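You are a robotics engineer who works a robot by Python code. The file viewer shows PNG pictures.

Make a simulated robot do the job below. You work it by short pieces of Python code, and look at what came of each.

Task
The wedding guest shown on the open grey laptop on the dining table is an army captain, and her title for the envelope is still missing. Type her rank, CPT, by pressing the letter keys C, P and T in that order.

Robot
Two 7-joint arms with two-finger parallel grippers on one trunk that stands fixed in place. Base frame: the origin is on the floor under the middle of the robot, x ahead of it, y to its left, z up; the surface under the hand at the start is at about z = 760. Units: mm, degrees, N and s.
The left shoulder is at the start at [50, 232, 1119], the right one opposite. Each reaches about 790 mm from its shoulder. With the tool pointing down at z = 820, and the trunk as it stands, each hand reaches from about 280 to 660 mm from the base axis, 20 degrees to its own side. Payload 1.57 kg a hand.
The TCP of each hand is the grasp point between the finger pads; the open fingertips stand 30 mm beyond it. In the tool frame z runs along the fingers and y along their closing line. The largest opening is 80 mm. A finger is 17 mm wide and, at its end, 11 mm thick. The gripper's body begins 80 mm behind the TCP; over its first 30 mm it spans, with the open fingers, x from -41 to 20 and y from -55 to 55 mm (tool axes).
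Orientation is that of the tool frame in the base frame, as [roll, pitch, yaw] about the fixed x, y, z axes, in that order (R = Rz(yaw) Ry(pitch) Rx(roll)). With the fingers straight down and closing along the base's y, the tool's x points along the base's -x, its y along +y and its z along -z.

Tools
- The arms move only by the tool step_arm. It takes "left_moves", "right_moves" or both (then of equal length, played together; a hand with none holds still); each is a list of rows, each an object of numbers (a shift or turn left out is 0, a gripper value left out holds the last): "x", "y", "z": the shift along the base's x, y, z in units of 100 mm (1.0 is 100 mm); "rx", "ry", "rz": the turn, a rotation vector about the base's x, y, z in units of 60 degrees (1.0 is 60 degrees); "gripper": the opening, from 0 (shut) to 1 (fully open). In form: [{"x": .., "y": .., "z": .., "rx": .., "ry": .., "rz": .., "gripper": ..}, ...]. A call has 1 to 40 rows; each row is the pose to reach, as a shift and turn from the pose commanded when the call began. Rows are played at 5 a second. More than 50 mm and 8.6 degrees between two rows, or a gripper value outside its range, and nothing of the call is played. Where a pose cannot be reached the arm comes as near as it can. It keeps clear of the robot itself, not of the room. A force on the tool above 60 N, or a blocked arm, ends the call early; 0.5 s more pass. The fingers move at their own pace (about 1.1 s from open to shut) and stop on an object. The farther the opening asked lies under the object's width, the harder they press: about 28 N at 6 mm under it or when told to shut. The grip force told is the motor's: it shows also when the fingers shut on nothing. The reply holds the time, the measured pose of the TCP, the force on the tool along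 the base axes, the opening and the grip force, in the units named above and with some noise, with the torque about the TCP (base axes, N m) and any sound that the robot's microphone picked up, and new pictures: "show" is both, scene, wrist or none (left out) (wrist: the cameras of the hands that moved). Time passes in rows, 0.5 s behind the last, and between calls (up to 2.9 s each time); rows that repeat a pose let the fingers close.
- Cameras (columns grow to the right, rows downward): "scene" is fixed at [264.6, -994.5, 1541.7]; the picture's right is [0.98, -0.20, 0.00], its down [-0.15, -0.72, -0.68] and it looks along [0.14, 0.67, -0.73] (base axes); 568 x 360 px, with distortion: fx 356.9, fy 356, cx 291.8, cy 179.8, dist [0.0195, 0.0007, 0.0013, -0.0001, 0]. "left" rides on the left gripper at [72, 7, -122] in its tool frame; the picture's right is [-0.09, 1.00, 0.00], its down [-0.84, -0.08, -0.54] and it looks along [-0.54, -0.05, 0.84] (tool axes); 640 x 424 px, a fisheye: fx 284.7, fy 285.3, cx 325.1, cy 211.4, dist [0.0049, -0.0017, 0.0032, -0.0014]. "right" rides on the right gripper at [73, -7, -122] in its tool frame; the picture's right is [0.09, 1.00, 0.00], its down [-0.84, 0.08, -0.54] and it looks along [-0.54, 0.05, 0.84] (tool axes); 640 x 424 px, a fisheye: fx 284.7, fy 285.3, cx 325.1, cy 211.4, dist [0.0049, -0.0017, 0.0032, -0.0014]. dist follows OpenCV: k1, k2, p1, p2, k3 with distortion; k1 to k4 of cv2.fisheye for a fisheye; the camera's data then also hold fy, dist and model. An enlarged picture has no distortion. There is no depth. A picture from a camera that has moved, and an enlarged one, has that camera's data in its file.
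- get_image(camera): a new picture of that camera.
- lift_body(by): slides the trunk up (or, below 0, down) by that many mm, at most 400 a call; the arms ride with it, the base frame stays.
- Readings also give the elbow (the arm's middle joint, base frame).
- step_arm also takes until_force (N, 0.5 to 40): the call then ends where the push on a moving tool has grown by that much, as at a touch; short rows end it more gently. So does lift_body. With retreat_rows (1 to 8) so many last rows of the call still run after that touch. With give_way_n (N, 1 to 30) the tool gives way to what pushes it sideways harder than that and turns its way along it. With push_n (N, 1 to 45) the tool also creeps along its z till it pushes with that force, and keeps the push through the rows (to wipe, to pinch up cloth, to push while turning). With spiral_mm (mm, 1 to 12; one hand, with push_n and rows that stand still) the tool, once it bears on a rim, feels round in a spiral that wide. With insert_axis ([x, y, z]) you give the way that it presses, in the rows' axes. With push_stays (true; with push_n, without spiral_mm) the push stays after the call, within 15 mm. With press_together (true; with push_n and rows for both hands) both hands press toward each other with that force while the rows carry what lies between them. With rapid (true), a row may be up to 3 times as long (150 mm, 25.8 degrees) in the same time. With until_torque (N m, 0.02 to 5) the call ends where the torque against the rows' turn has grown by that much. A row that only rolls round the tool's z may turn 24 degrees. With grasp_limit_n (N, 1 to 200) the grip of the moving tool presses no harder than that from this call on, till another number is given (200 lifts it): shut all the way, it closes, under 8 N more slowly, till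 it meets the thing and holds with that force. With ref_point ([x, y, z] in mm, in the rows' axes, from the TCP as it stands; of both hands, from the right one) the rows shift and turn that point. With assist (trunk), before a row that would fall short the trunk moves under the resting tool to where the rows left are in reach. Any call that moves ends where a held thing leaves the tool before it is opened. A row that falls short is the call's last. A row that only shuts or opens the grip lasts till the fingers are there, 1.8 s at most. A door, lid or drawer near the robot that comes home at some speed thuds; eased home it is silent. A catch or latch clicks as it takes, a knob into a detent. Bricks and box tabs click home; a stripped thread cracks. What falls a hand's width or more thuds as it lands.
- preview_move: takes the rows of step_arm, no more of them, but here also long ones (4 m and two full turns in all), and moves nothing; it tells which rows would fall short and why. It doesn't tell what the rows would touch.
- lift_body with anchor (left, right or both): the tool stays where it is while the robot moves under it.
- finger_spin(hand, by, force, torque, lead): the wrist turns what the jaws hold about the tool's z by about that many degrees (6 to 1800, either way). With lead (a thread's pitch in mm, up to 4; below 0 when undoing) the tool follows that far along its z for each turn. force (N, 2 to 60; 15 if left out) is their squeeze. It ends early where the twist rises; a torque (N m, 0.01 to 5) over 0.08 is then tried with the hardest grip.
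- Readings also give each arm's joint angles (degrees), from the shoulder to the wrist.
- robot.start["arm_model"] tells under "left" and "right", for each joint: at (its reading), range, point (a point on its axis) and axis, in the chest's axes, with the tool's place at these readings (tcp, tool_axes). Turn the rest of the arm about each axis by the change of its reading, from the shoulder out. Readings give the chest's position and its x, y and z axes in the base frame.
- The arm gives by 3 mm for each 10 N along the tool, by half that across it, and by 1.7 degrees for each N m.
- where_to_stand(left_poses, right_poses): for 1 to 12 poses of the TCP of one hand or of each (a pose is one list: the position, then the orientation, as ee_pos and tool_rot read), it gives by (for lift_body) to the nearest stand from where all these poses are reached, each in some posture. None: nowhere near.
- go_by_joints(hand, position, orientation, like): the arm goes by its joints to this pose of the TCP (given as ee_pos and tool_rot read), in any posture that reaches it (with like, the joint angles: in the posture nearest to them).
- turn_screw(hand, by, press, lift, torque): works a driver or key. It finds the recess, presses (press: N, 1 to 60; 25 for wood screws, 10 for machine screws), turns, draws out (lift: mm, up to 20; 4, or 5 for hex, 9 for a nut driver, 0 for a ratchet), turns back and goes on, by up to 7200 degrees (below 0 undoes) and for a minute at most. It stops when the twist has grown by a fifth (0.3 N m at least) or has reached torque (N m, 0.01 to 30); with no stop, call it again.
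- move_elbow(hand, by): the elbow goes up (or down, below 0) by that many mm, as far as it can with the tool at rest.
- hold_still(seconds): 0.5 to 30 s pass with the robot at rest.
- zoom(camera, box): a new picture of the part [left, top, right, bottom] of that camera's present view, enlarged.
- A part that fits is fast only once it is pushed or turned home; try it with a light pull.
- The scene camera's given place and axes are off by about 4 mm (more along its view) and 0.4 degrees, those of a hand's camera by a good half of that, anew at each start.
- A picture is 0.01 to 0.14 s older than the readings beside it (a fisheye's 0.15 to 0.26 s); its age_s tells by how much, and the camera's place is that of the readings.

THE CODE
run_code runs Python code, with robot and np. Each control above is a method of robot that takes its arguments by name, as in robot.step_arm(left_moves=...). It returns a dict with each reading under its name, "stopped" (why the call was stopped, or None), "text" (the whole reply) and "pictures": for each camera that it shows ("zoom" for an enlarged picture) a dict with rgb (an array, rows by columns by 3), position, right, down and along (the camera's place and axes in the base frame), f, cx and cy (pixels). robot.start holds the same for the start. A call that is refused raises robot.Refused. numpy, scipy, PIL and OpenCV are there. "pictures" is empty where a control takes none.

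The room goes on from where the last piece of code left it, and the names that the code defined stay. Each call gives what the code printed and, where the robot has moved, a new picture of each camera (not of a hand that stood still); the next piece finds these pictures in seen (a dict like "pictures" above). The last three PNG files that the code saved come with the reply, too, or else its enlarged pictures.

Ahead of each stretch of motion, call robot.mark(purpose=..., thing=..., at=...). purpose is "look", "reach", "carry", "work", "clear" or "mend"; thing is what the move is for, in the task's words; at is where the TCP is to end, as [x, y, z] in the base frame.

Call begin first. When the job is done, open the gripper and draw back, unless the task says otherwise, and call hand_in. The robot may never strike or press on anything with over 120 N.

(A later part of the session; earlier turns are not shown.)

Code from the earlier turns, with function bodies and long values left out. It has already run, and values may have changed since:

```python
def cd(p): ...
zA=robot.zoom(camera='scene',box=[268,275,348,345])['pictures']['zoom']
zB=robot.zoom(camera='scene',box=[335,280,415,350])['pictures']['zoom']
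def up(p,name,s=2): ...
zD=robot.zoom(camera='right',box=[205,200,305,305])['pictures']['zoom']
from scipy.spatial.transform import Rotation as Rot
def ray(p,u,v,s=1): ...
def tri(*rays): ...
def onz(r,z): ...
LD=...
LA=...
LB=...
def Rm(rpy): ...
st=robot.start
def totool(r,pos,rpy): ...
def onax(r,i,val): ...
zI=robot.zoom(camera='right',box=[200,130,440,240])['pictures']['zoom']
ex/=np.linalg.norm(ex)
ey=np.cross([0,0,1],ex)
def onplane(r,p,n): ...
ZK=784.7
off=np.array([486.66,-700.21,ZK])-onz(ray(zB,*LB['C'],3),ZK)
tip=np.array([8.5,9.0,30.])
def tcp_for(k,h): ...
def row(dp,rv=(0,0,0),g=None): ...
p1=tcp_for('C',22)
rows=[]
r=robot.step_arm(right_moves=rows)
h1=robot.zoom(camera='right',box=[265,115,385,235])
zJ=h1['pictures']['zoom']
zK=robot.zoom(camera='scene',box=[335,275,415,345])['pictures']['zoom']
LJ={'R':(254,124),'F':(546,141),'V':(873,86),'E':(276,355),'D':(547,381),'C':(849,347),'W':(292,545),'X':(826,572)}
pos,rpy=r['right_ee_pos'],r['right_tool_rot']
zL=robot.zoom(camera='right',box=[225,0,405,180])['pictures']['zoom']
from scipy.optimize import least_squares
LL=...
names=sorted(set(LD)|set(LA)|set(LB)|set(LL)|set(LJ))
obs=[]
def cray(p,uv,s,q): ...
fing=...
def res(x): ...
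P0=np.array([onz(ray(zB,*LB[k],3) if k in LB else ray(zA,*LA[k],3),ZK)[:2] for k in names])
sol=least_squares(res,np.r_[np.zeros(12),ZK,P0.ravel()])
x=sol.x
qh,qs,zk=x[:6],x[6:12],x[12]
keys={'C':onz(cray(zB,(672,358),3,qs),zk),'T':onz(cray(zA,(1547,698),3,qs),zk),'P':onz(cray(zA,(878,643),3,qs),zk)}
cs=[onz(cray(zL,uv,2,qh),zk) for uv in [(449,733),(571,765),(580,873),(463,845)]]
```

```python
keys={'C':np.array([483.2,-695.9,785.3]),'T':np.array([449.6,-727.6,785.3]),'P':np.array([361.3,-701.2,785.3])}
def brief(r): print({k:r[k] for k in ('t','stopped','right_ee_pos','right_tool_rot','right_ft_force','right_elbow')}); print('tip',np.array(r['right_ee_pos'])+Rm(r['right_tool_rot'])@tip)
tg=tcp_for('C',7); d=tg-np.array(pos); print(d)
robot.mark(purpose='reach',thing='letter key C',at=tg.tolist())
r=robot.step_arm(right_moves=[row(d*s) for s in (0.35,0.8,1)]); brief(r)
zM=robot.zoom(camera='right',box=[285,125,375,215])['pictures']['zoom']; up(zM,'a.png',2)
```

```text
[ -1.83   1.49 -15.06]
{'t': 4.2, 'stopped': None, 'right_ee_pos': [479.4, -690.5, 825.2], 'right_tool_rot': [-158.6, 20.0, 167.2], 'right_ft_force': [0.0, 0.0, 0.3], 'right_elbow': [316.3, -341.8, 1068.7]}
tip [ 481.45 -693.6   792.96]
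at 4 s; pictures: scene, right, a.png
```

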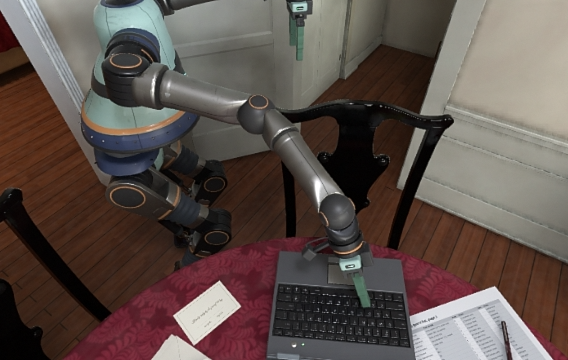

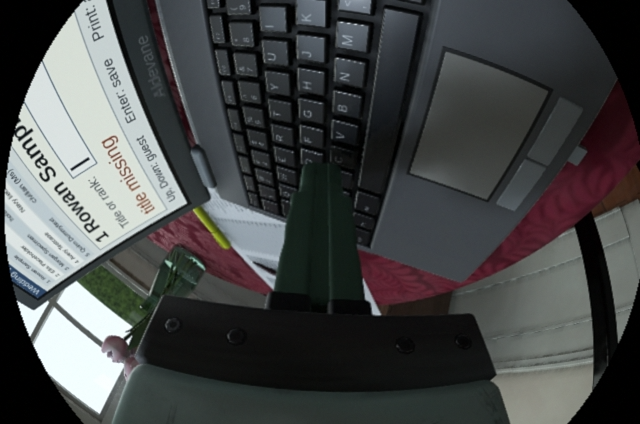

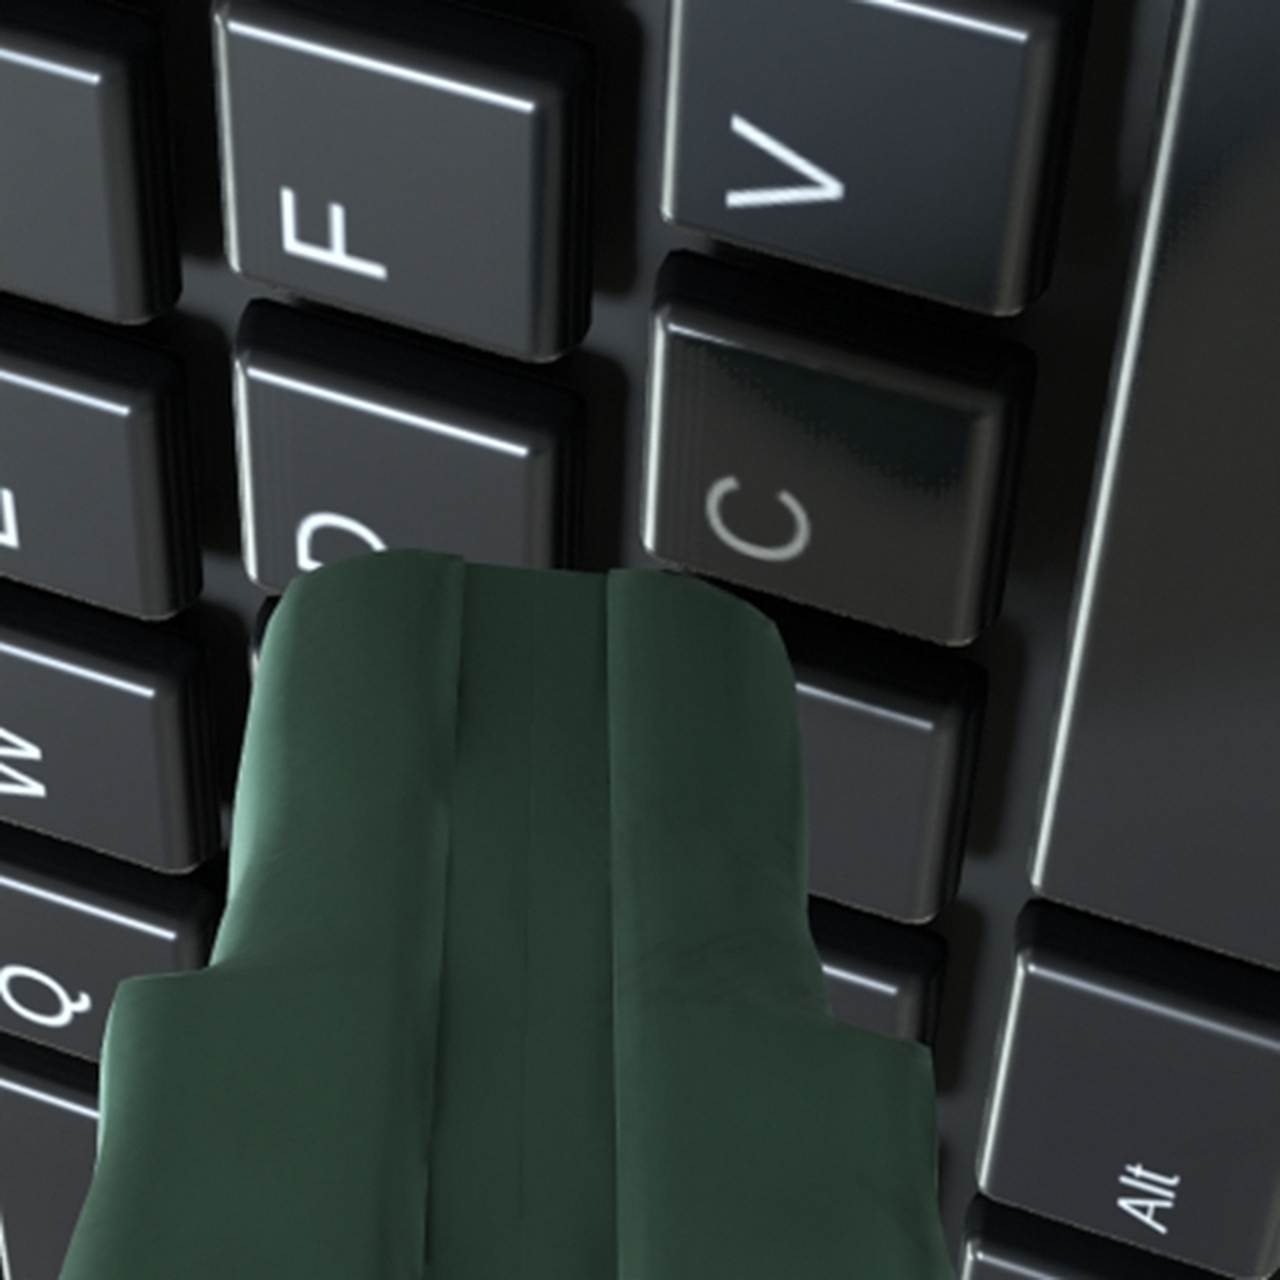

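```python
cc=np.mean([onz(cray(zM,uv,2,qh),785.3) for uv in [(664,320),(985,405),(955,640),(650,548)]],0)
tp=np.array(r['right_ee_pos'])+Rm(r['right_tool_rot'])@tip
print(cc,(tp-cc)@ex,(tp-cc)@ey)
assert np.linalg.norm(cc-keys['C'])<1.2
def tap(k,r,depth=5.0):
    tp=np.array(r['right_ee_pos'])+Rm(r['right_tool_rot'])@tip
    h=tp[2]-keys[k][2]
    n=int(np.ceil((h+depth)/2.6))
    rows=[row([0,0,-(h+depth)*(i+1)/n]) for i in range(n)]+[row([0,0,3]),row([0,0,5])]
    robot.mark(purpose='work',thing='letter key '+k,at=tcp_for(k,-3).tolist())
    r=robot.step_arm(right_moves=rows,until_force=3,retreat_rows=2); print(r['text']); return r
r=tap('C',r)
zN=robot.zoom(camera='right',box=[20,90,150,220])['pictures']['zoom']
```

```text
[ 481.65 -691.4   785.3 ] 0.4328441530480329 -2.162019098373239
Traceback (most recent call last):
  File "code12", line 5, in <module>
    assert np.linalg.norm(cc-keys['C'])<1.2
           ^^^^^^^^^^^^^^^^^^^^^^^^^^^^^^^^
AssertionError
at 4 s; pictures: none, as the robot has not moved
```

```python
print(cd(zM))
g=robot.get_image(camera='right'); print(g['text']); print({k:v for k,v in g.items() if k not in('pictures','text')}); print(cd(g['pictures']['right']))
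zM2=robot.zoom(camera='right',box=[285,125,375,215])['pictures']['zoom']; up(zM2,'a.png',2); print(cd(zM2))
zL2=robot.zoom(camera='right',box=[225,0,405,180])['pictures']['zoom']; up(zL2,'b.png',2); print(cd(zL2))
zK2=robot.zoom(camera='scene',box=[335,275,415,345])['pictures']['zoom']; up(zK2,'c.png',3)
```

```text
{'position': array([ 383.2, -628.5,  907.4]), 'right': array([ 0.24,  0.9 , -0.37]), 'down': array([0.67, 0.13, 0.73]), 'along': array([ 0.71, -0.43, -0.57]), 'f': 1945.6, 'cx': 284.4, 'cy': 614.6, 'age_s': 0.235}
taken
{'stopped': None, 'taken': ''}
{'position': array([ 383.2, -628.5,  907.4]), 'right': array([ 0.24,  0.9 , -0.37]), 'down': array([0.67, 0.13, 0.73]), 'along': array([ 0.71, -0.43, -0.57]), 'f': 284.7, 'cx': 325.1, 'cy': 211.4, 'fy': 285.3, 'dist': array([ 0., -0.,  0., -0.]), 'model': 'fisheye', 'age_s': 0.235}
{'position': array([ 383.2, -628.5,  907.4]), 'right': array([ 0.24,  0.9 , -0.37]), 'down': array([0.67, 0.13, 0.73]), 'along': array([ 0.71, -0.43, -0.57]), 'f': 1945.6, 'cx': 284.4, 'cy': 614.6, 'age_s': 0.235}
{'position': array([ 383.2, -628.5,  907.4]), 'right': array([ 0.24,  0.9 , -0.37]), 'down': array([0.67, 0.13, 0.73]), 'along': array([ 0.71, -0.43, -0.57]), 'f': 750.0, 'cx': 357.1, 'cy': 722.6, 'age_s': 0.235}
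at 4 s; pictures: a.png, b.png, c.png
```

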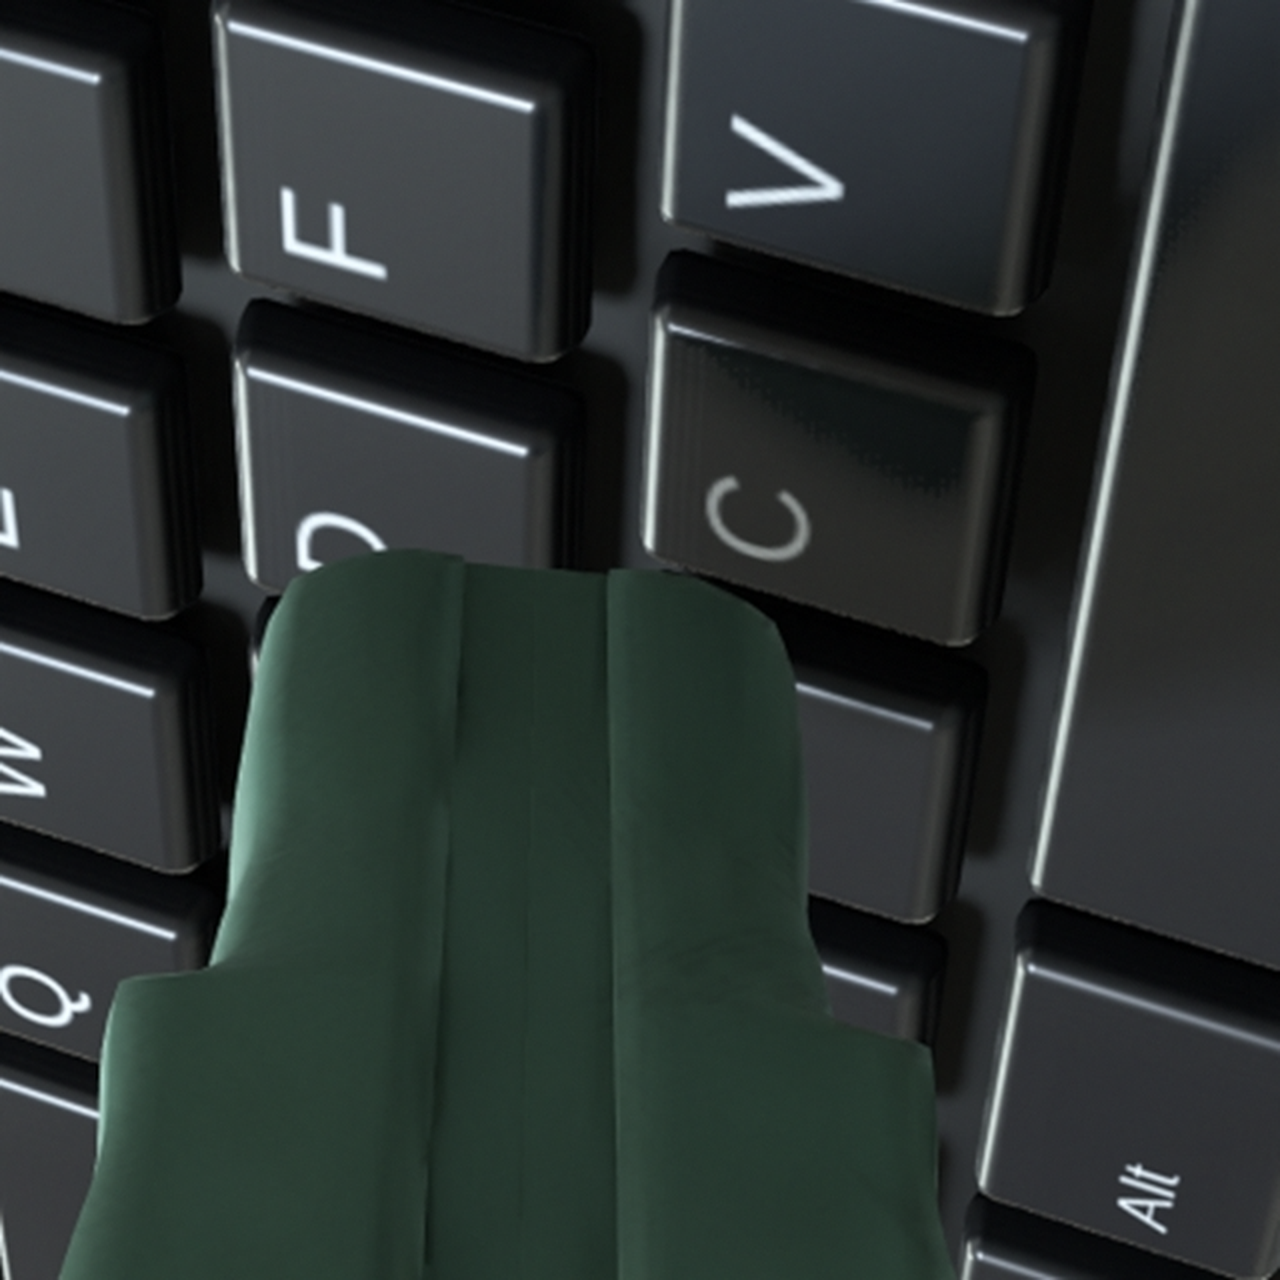

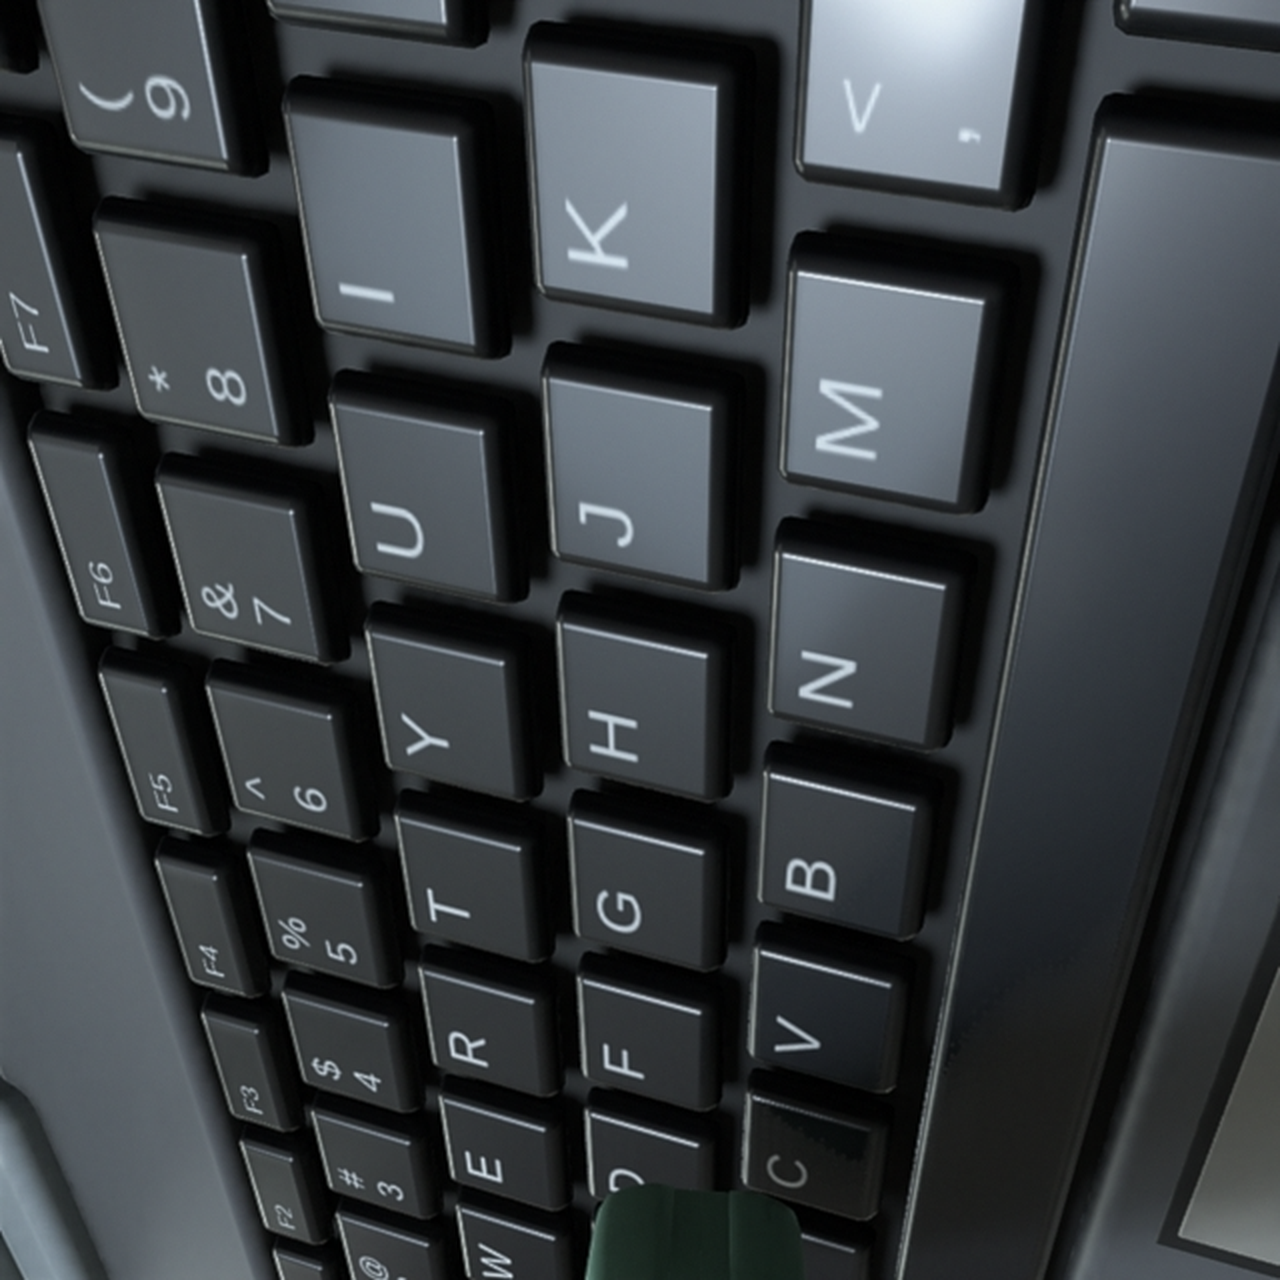

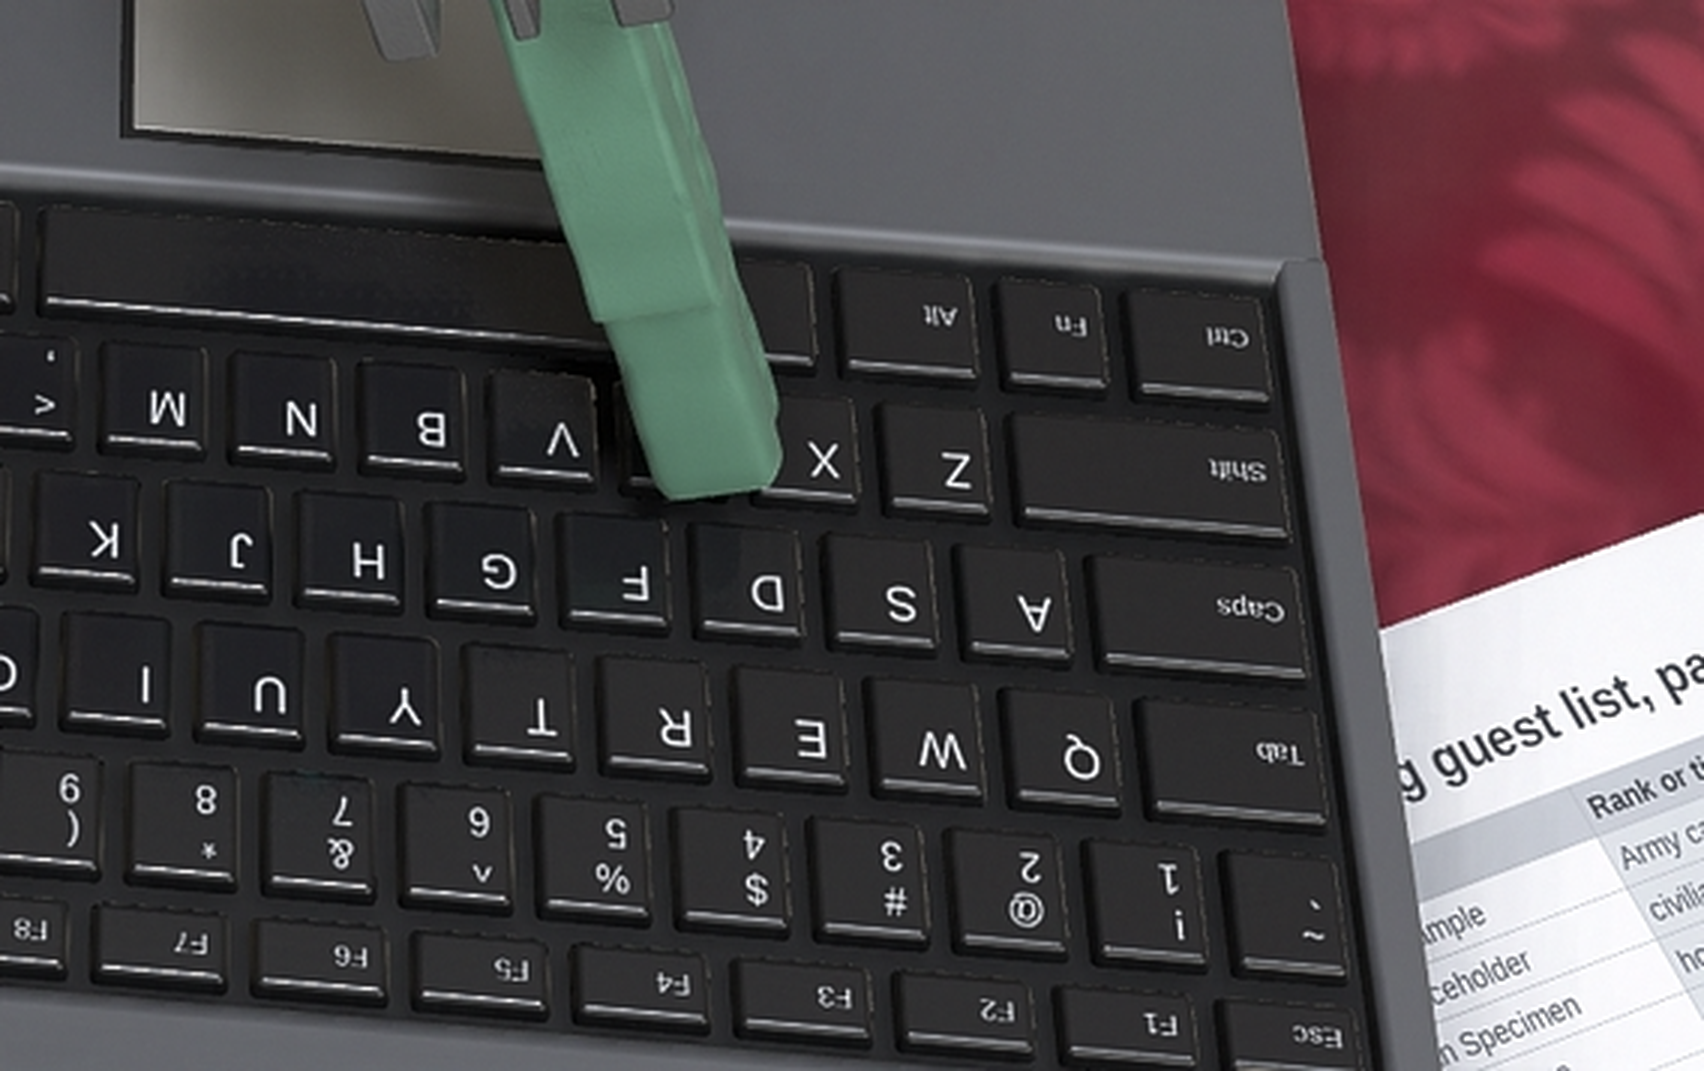

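```python
r=robot.hold_still(seconds=0.5); brief(r)
zL3=robot.zoom(camera='right',box=[225,0,405,180])['pictures']['zoom']; up(zL3,'b.png',2); print(cd(zL3))
zM3=robot.zoom(camera='right',box=[285,125,375,215])['pictures']['zoom']; up(zM3,'a.png',2)
zK3=robot.zoom(camera='scene',box=[335,275,415,345])['pictures']['zoom']; up(zK3,'c.png',3)
```

```text
{'t': 4.7, 'stopped': None, 'right_ee_pos': [479.3, -690.5, 825.3], 'right_tool_rot': [-158.6, 20.0, 167.2], 'right_ft_force': [-0.6, 0.9, 0.5], 'right_elbow': [316.3, -341.8, 1068.7]}
tip [ 481.35 -693.6   793.06]
{'position': array([ 383.2, -628.5,  907.5]), 'right': array([ 0.24,  0.9 , -0.37]), 'down': array([0.67, 0.13, 0.73]), 'along': array([ 0.7 , -0.43, -0.57]), 'f': 750.0, 'cx': 357.1, 'cy': 722.6, 'age_s': 0.244}
at 5 s; pictures: scene, b.png, a.png, c.png
```

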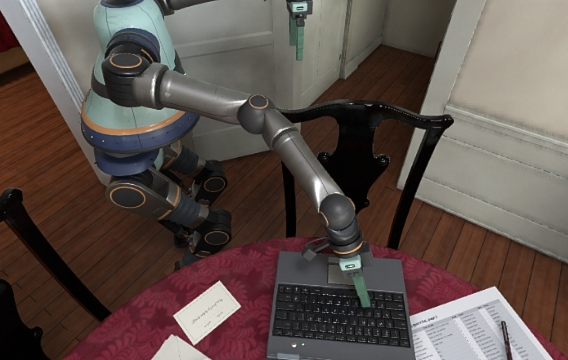

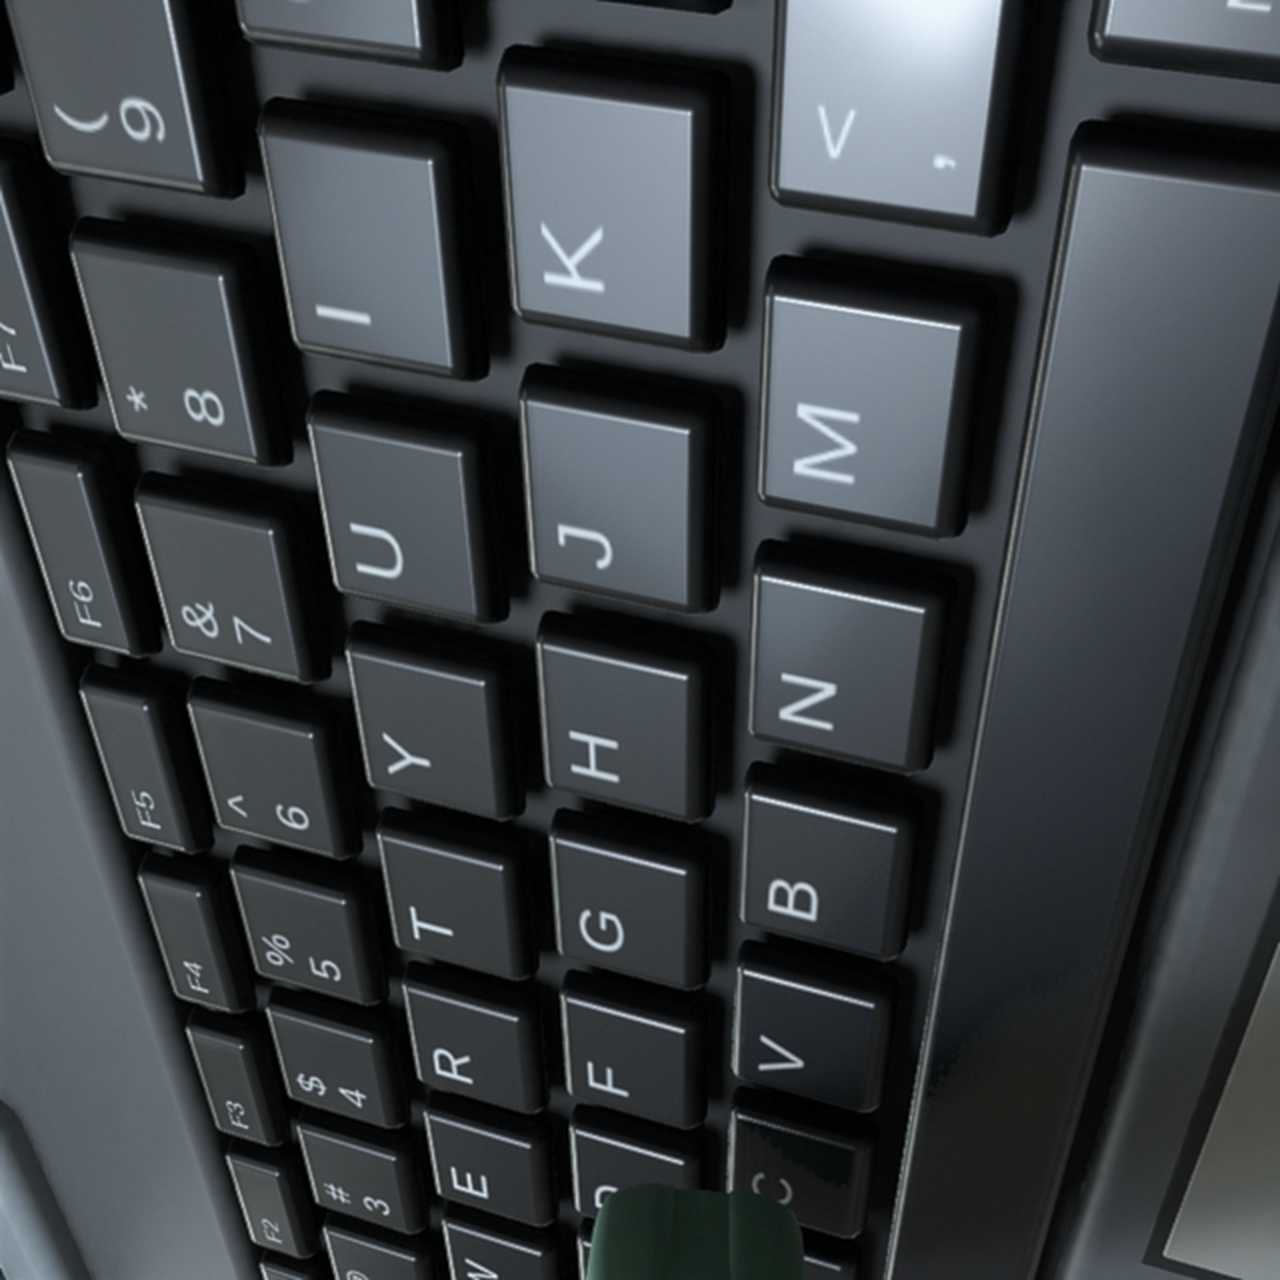

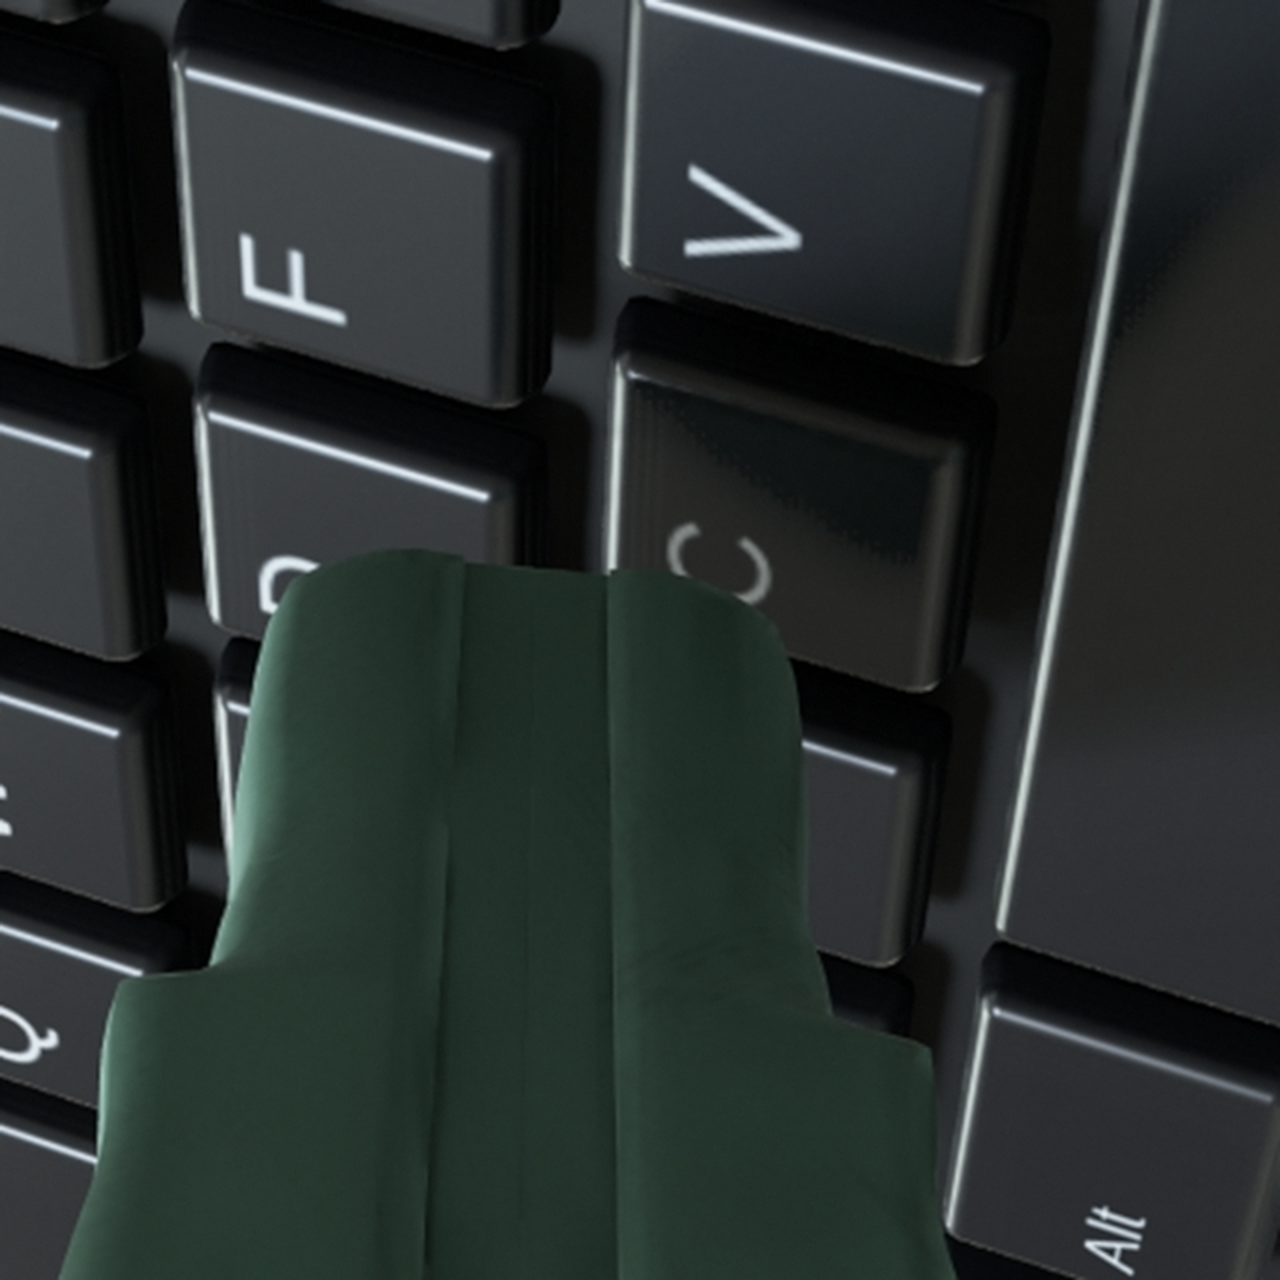

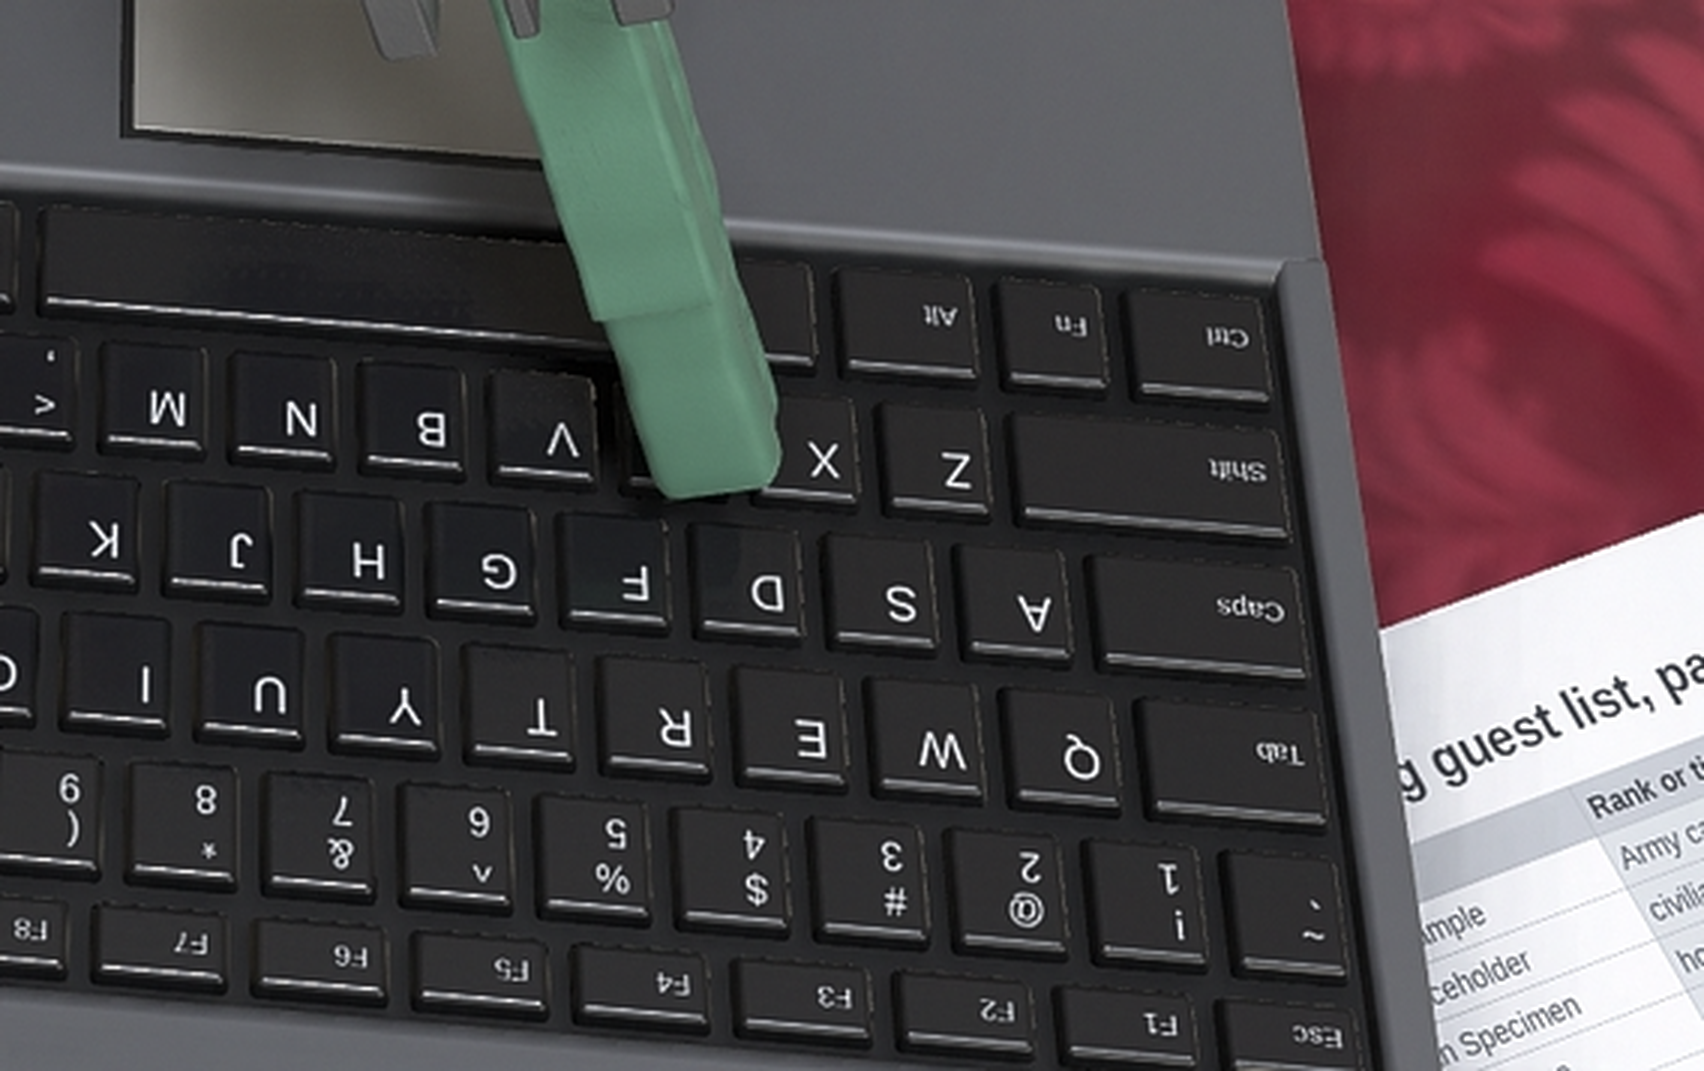

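```python
LL3={'K':(573,258),'M':(827,441),'N':(808,701),'H':(594,757),'G':(602,931),'B':(793,898),'T':(432,922),'R':(453,1065),'F':(608,1079),'V':(781,1054),'E':(469,1182)}
LM3={'F':(293,279),'V':(743,221)}
obs=[]
for L,p,s,c in [(LD,zD,2,'h'),(LL3,zL3,2,'h'),(LM3,zM3,2,'h'),(LA,zA,3,'s'),(LB,zB,3,'s')]:
    for k,uv in L.items(): obs.append((names.index(k),p,uv,s,c))
sol=least_squares(res,x); x=sol.x
qh,qs,zk=x[:6],x[6:12],x[12]; print(qh,qs,zk,np.sqrt(np.mean(sol.fun**2)))
keys2={'C':onz(cray(zB,(672,358),3,qs),zk),'T':onz(cray(zA,(1547,698),3,qs),zk),'P':onz(cray(zA,(878,643),3,qs),zk)}
print(keys2)
cc=np.mean([onz(cray(zM3,uv,2,qh),zk) for uv in [(624,366),(945,455),(917,686),(611,592)]],0)
tp=np.array(r['right_ee_pos'])+Rm(r['right_tool_rot'])@tip
print(cc,(tp-cc)@ex,(tp-cc)@ey,tp[2]-zk)
print(onax(totool(cray(zM3,(750,602),2,qh),r['right_ee_pos'],r['right_tool_rot']),0,8.4))
for uv in [(668,498),(772,486)]: print(onax(totool(cray(zK3,uv,3,qs),r['right_ee_pos'],r['right_tool_rot']),1,-9.5))
```

```text
[ 2.61 -1.6   1.35 -0.37  0.11 -0.11] [-0.63 -0.99 -2.9   0.05 -0.06  0.05] 784.1803750129667 0.30216056925114954
{'C': array([ 484.99, -694.92,  784.18]), 'T': array([ 451.47, -726.89,  784.18]), 'P': array([ 362.82, -700.65,  784.18])}
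[ 485.22 -694.57  784.18] -3.9855845811582506 -0.17272357164128552 8.87941718194702
[ 8.4  11.04 29.67]
[ 6.88 -9.5  29.38]
[-7.56 -9.5  29.63]
at 5 s; pictures: none, as the robot has not moved
```

```python
keys={k:v+np.array([0.1,0.2,0]) for k,v in keys2.items()}
aim=-2*ex+1.5*ey
def tap(k,r,depth=5.0):
    d=tcp_for(k,-depth)-np.array(r['right_ee_pos'])
    n=int(np.ceil(-d[2]/2.8))
    rows=[row([d[0]*min(1,(i+1)/2),d[1]*min(1,(i+1)/2),d[2]*(i+1)/n]) for i in range(n)]+[row([d[0],d[1],1]),row([d[0],d[1],4])]
    robot.mark(purpose='work',thing='letter key '+k,at=tcp_for(k,-3).tolist())
    r=robot.step_arm(right_moves=rows,until_force=3,retreat_rows=2); print(r['text']); return r
r=tap('C',r)
zN=robot.zoom(camera='right',box=[50,110,140,200])['pictures']['zoom']
```

```text
t: 6.8
left_ee_pos: [473.0, -36.3, 1074.1]
left_tool_rot: [-180.0, -0.1, -180.0]
left_ft_force: [-0.3, -0.7, 0.2]
left_wrist_torque: [0.0, 0.01, 0.0]
left_width: 80.2
left_gripper_force: 0.1
left_joint angles: [98.8, -4.8, -66.8, 57.7, 85.5, -113.6, 63.3]
left_elbow: [338.2, 187.6, 1172.3]
right_ee_pos: [482.6, -689.9, 818.3]
right_tool_rot: [-158.6, 20.0, 167.3]
right_ft_force: [0.1, 0.0, 0.5]
right_wrist_torque: [-0.01, -0.03, -0.02]
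right_width: 0.0
right_gripper_force: 22.2
right_joint angles: [79.0, 19.5, 101.1, 48.1, 97.6, 48.9, 125.5]
right_elbow: [315.3, -350.4, 1066.9]
right joints allow a turn about the tool's z of: [40.0, -300.0]
a touch in row 6; it went on from row 7
trunk travel left (down, up): [-288.0, 155.0]
chest position: [0.1, -0.0, 1119.8]
chest axes: [[1.0, 0.0, 0.0001], [0.0, 1.0, -0.0001], [-0.0001, 0.0001, 1.0]]
heard: click
at 7 s; pictures: scene, right, 035_zoom.png
```

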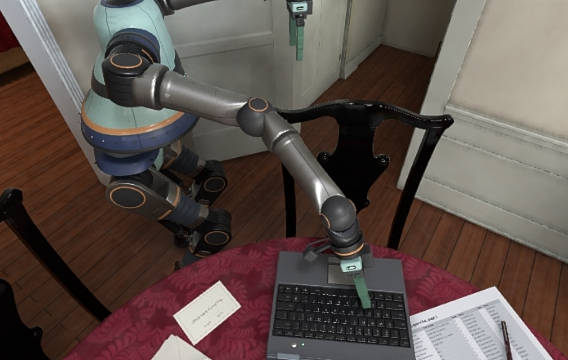

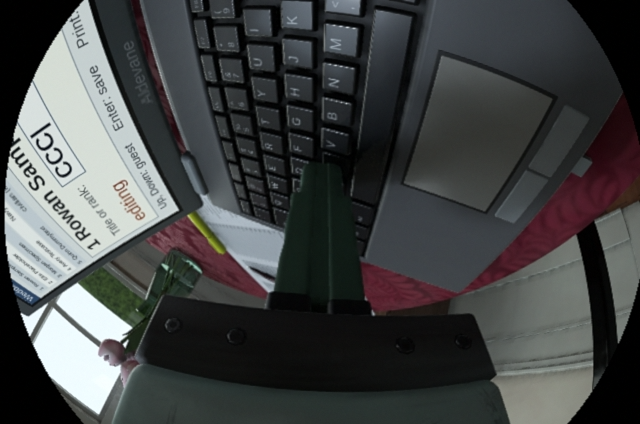

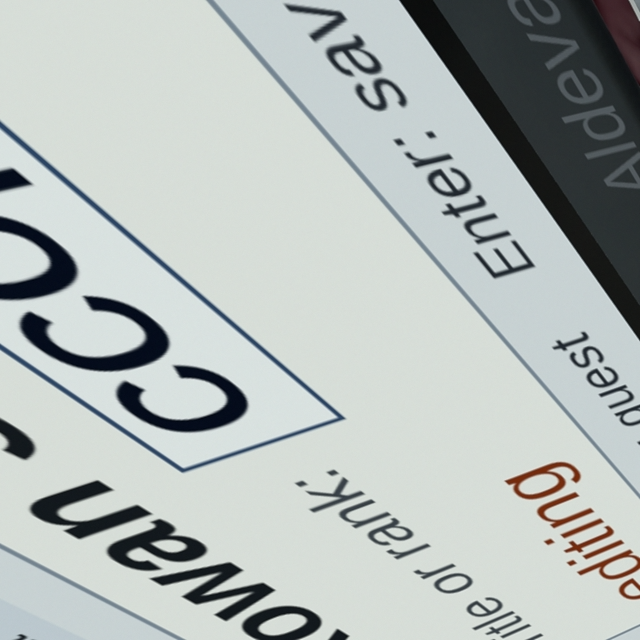

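```python
def glide(k,r,h=8,N=8,arc=10):
    p=np.array(r['right_ee_pos']); tg=tcp_for(k,h); d=tg-p; rows=[]
    for i in range(1,N+1):
        t=i/N; s=10*t**3-15*t**4+6*t**5
        q=d*s; q[2]=d[2]*min(1,t*5)+arc*np.sin(np.pi*t)*(1-t)*1.7
        rows.append(row(q))
    robot.mark(purpose='reach',thing='letter key '+k,at=tg.tolist())
    r=robot.step_arm(right_moves=rows); brief(r); print([l for l in r['text'].split('\n') if 'heard' in l]); return r
r=glide('P',r)
print(keys['P']+aim)
zM4=robot.zoom(camera='right',box=[285,125,375,215])['pictures']['zoom']; up(zM4,'a.png',2)
g=robot.get_image(camera='right')['pictures']['right']; up(g,'b.png',2)
```

```text
{'t': 8.7, 'stopped': None, 'right_ee_pos': [358.2, -695.2, 824.4], 'right_tool_rot': [-158.6, 20.2, 167.3], 'right_ft_force': [0.6, -0.7, -0.1], 'right_elbow': [326.3, -330.1, 1088.0]}
tip [ 360.37 -698.32  792.17]
[]
[ 361.43 -698.45  784.18]
at 9 s; pictures: scene, right, a.png, b.png
```

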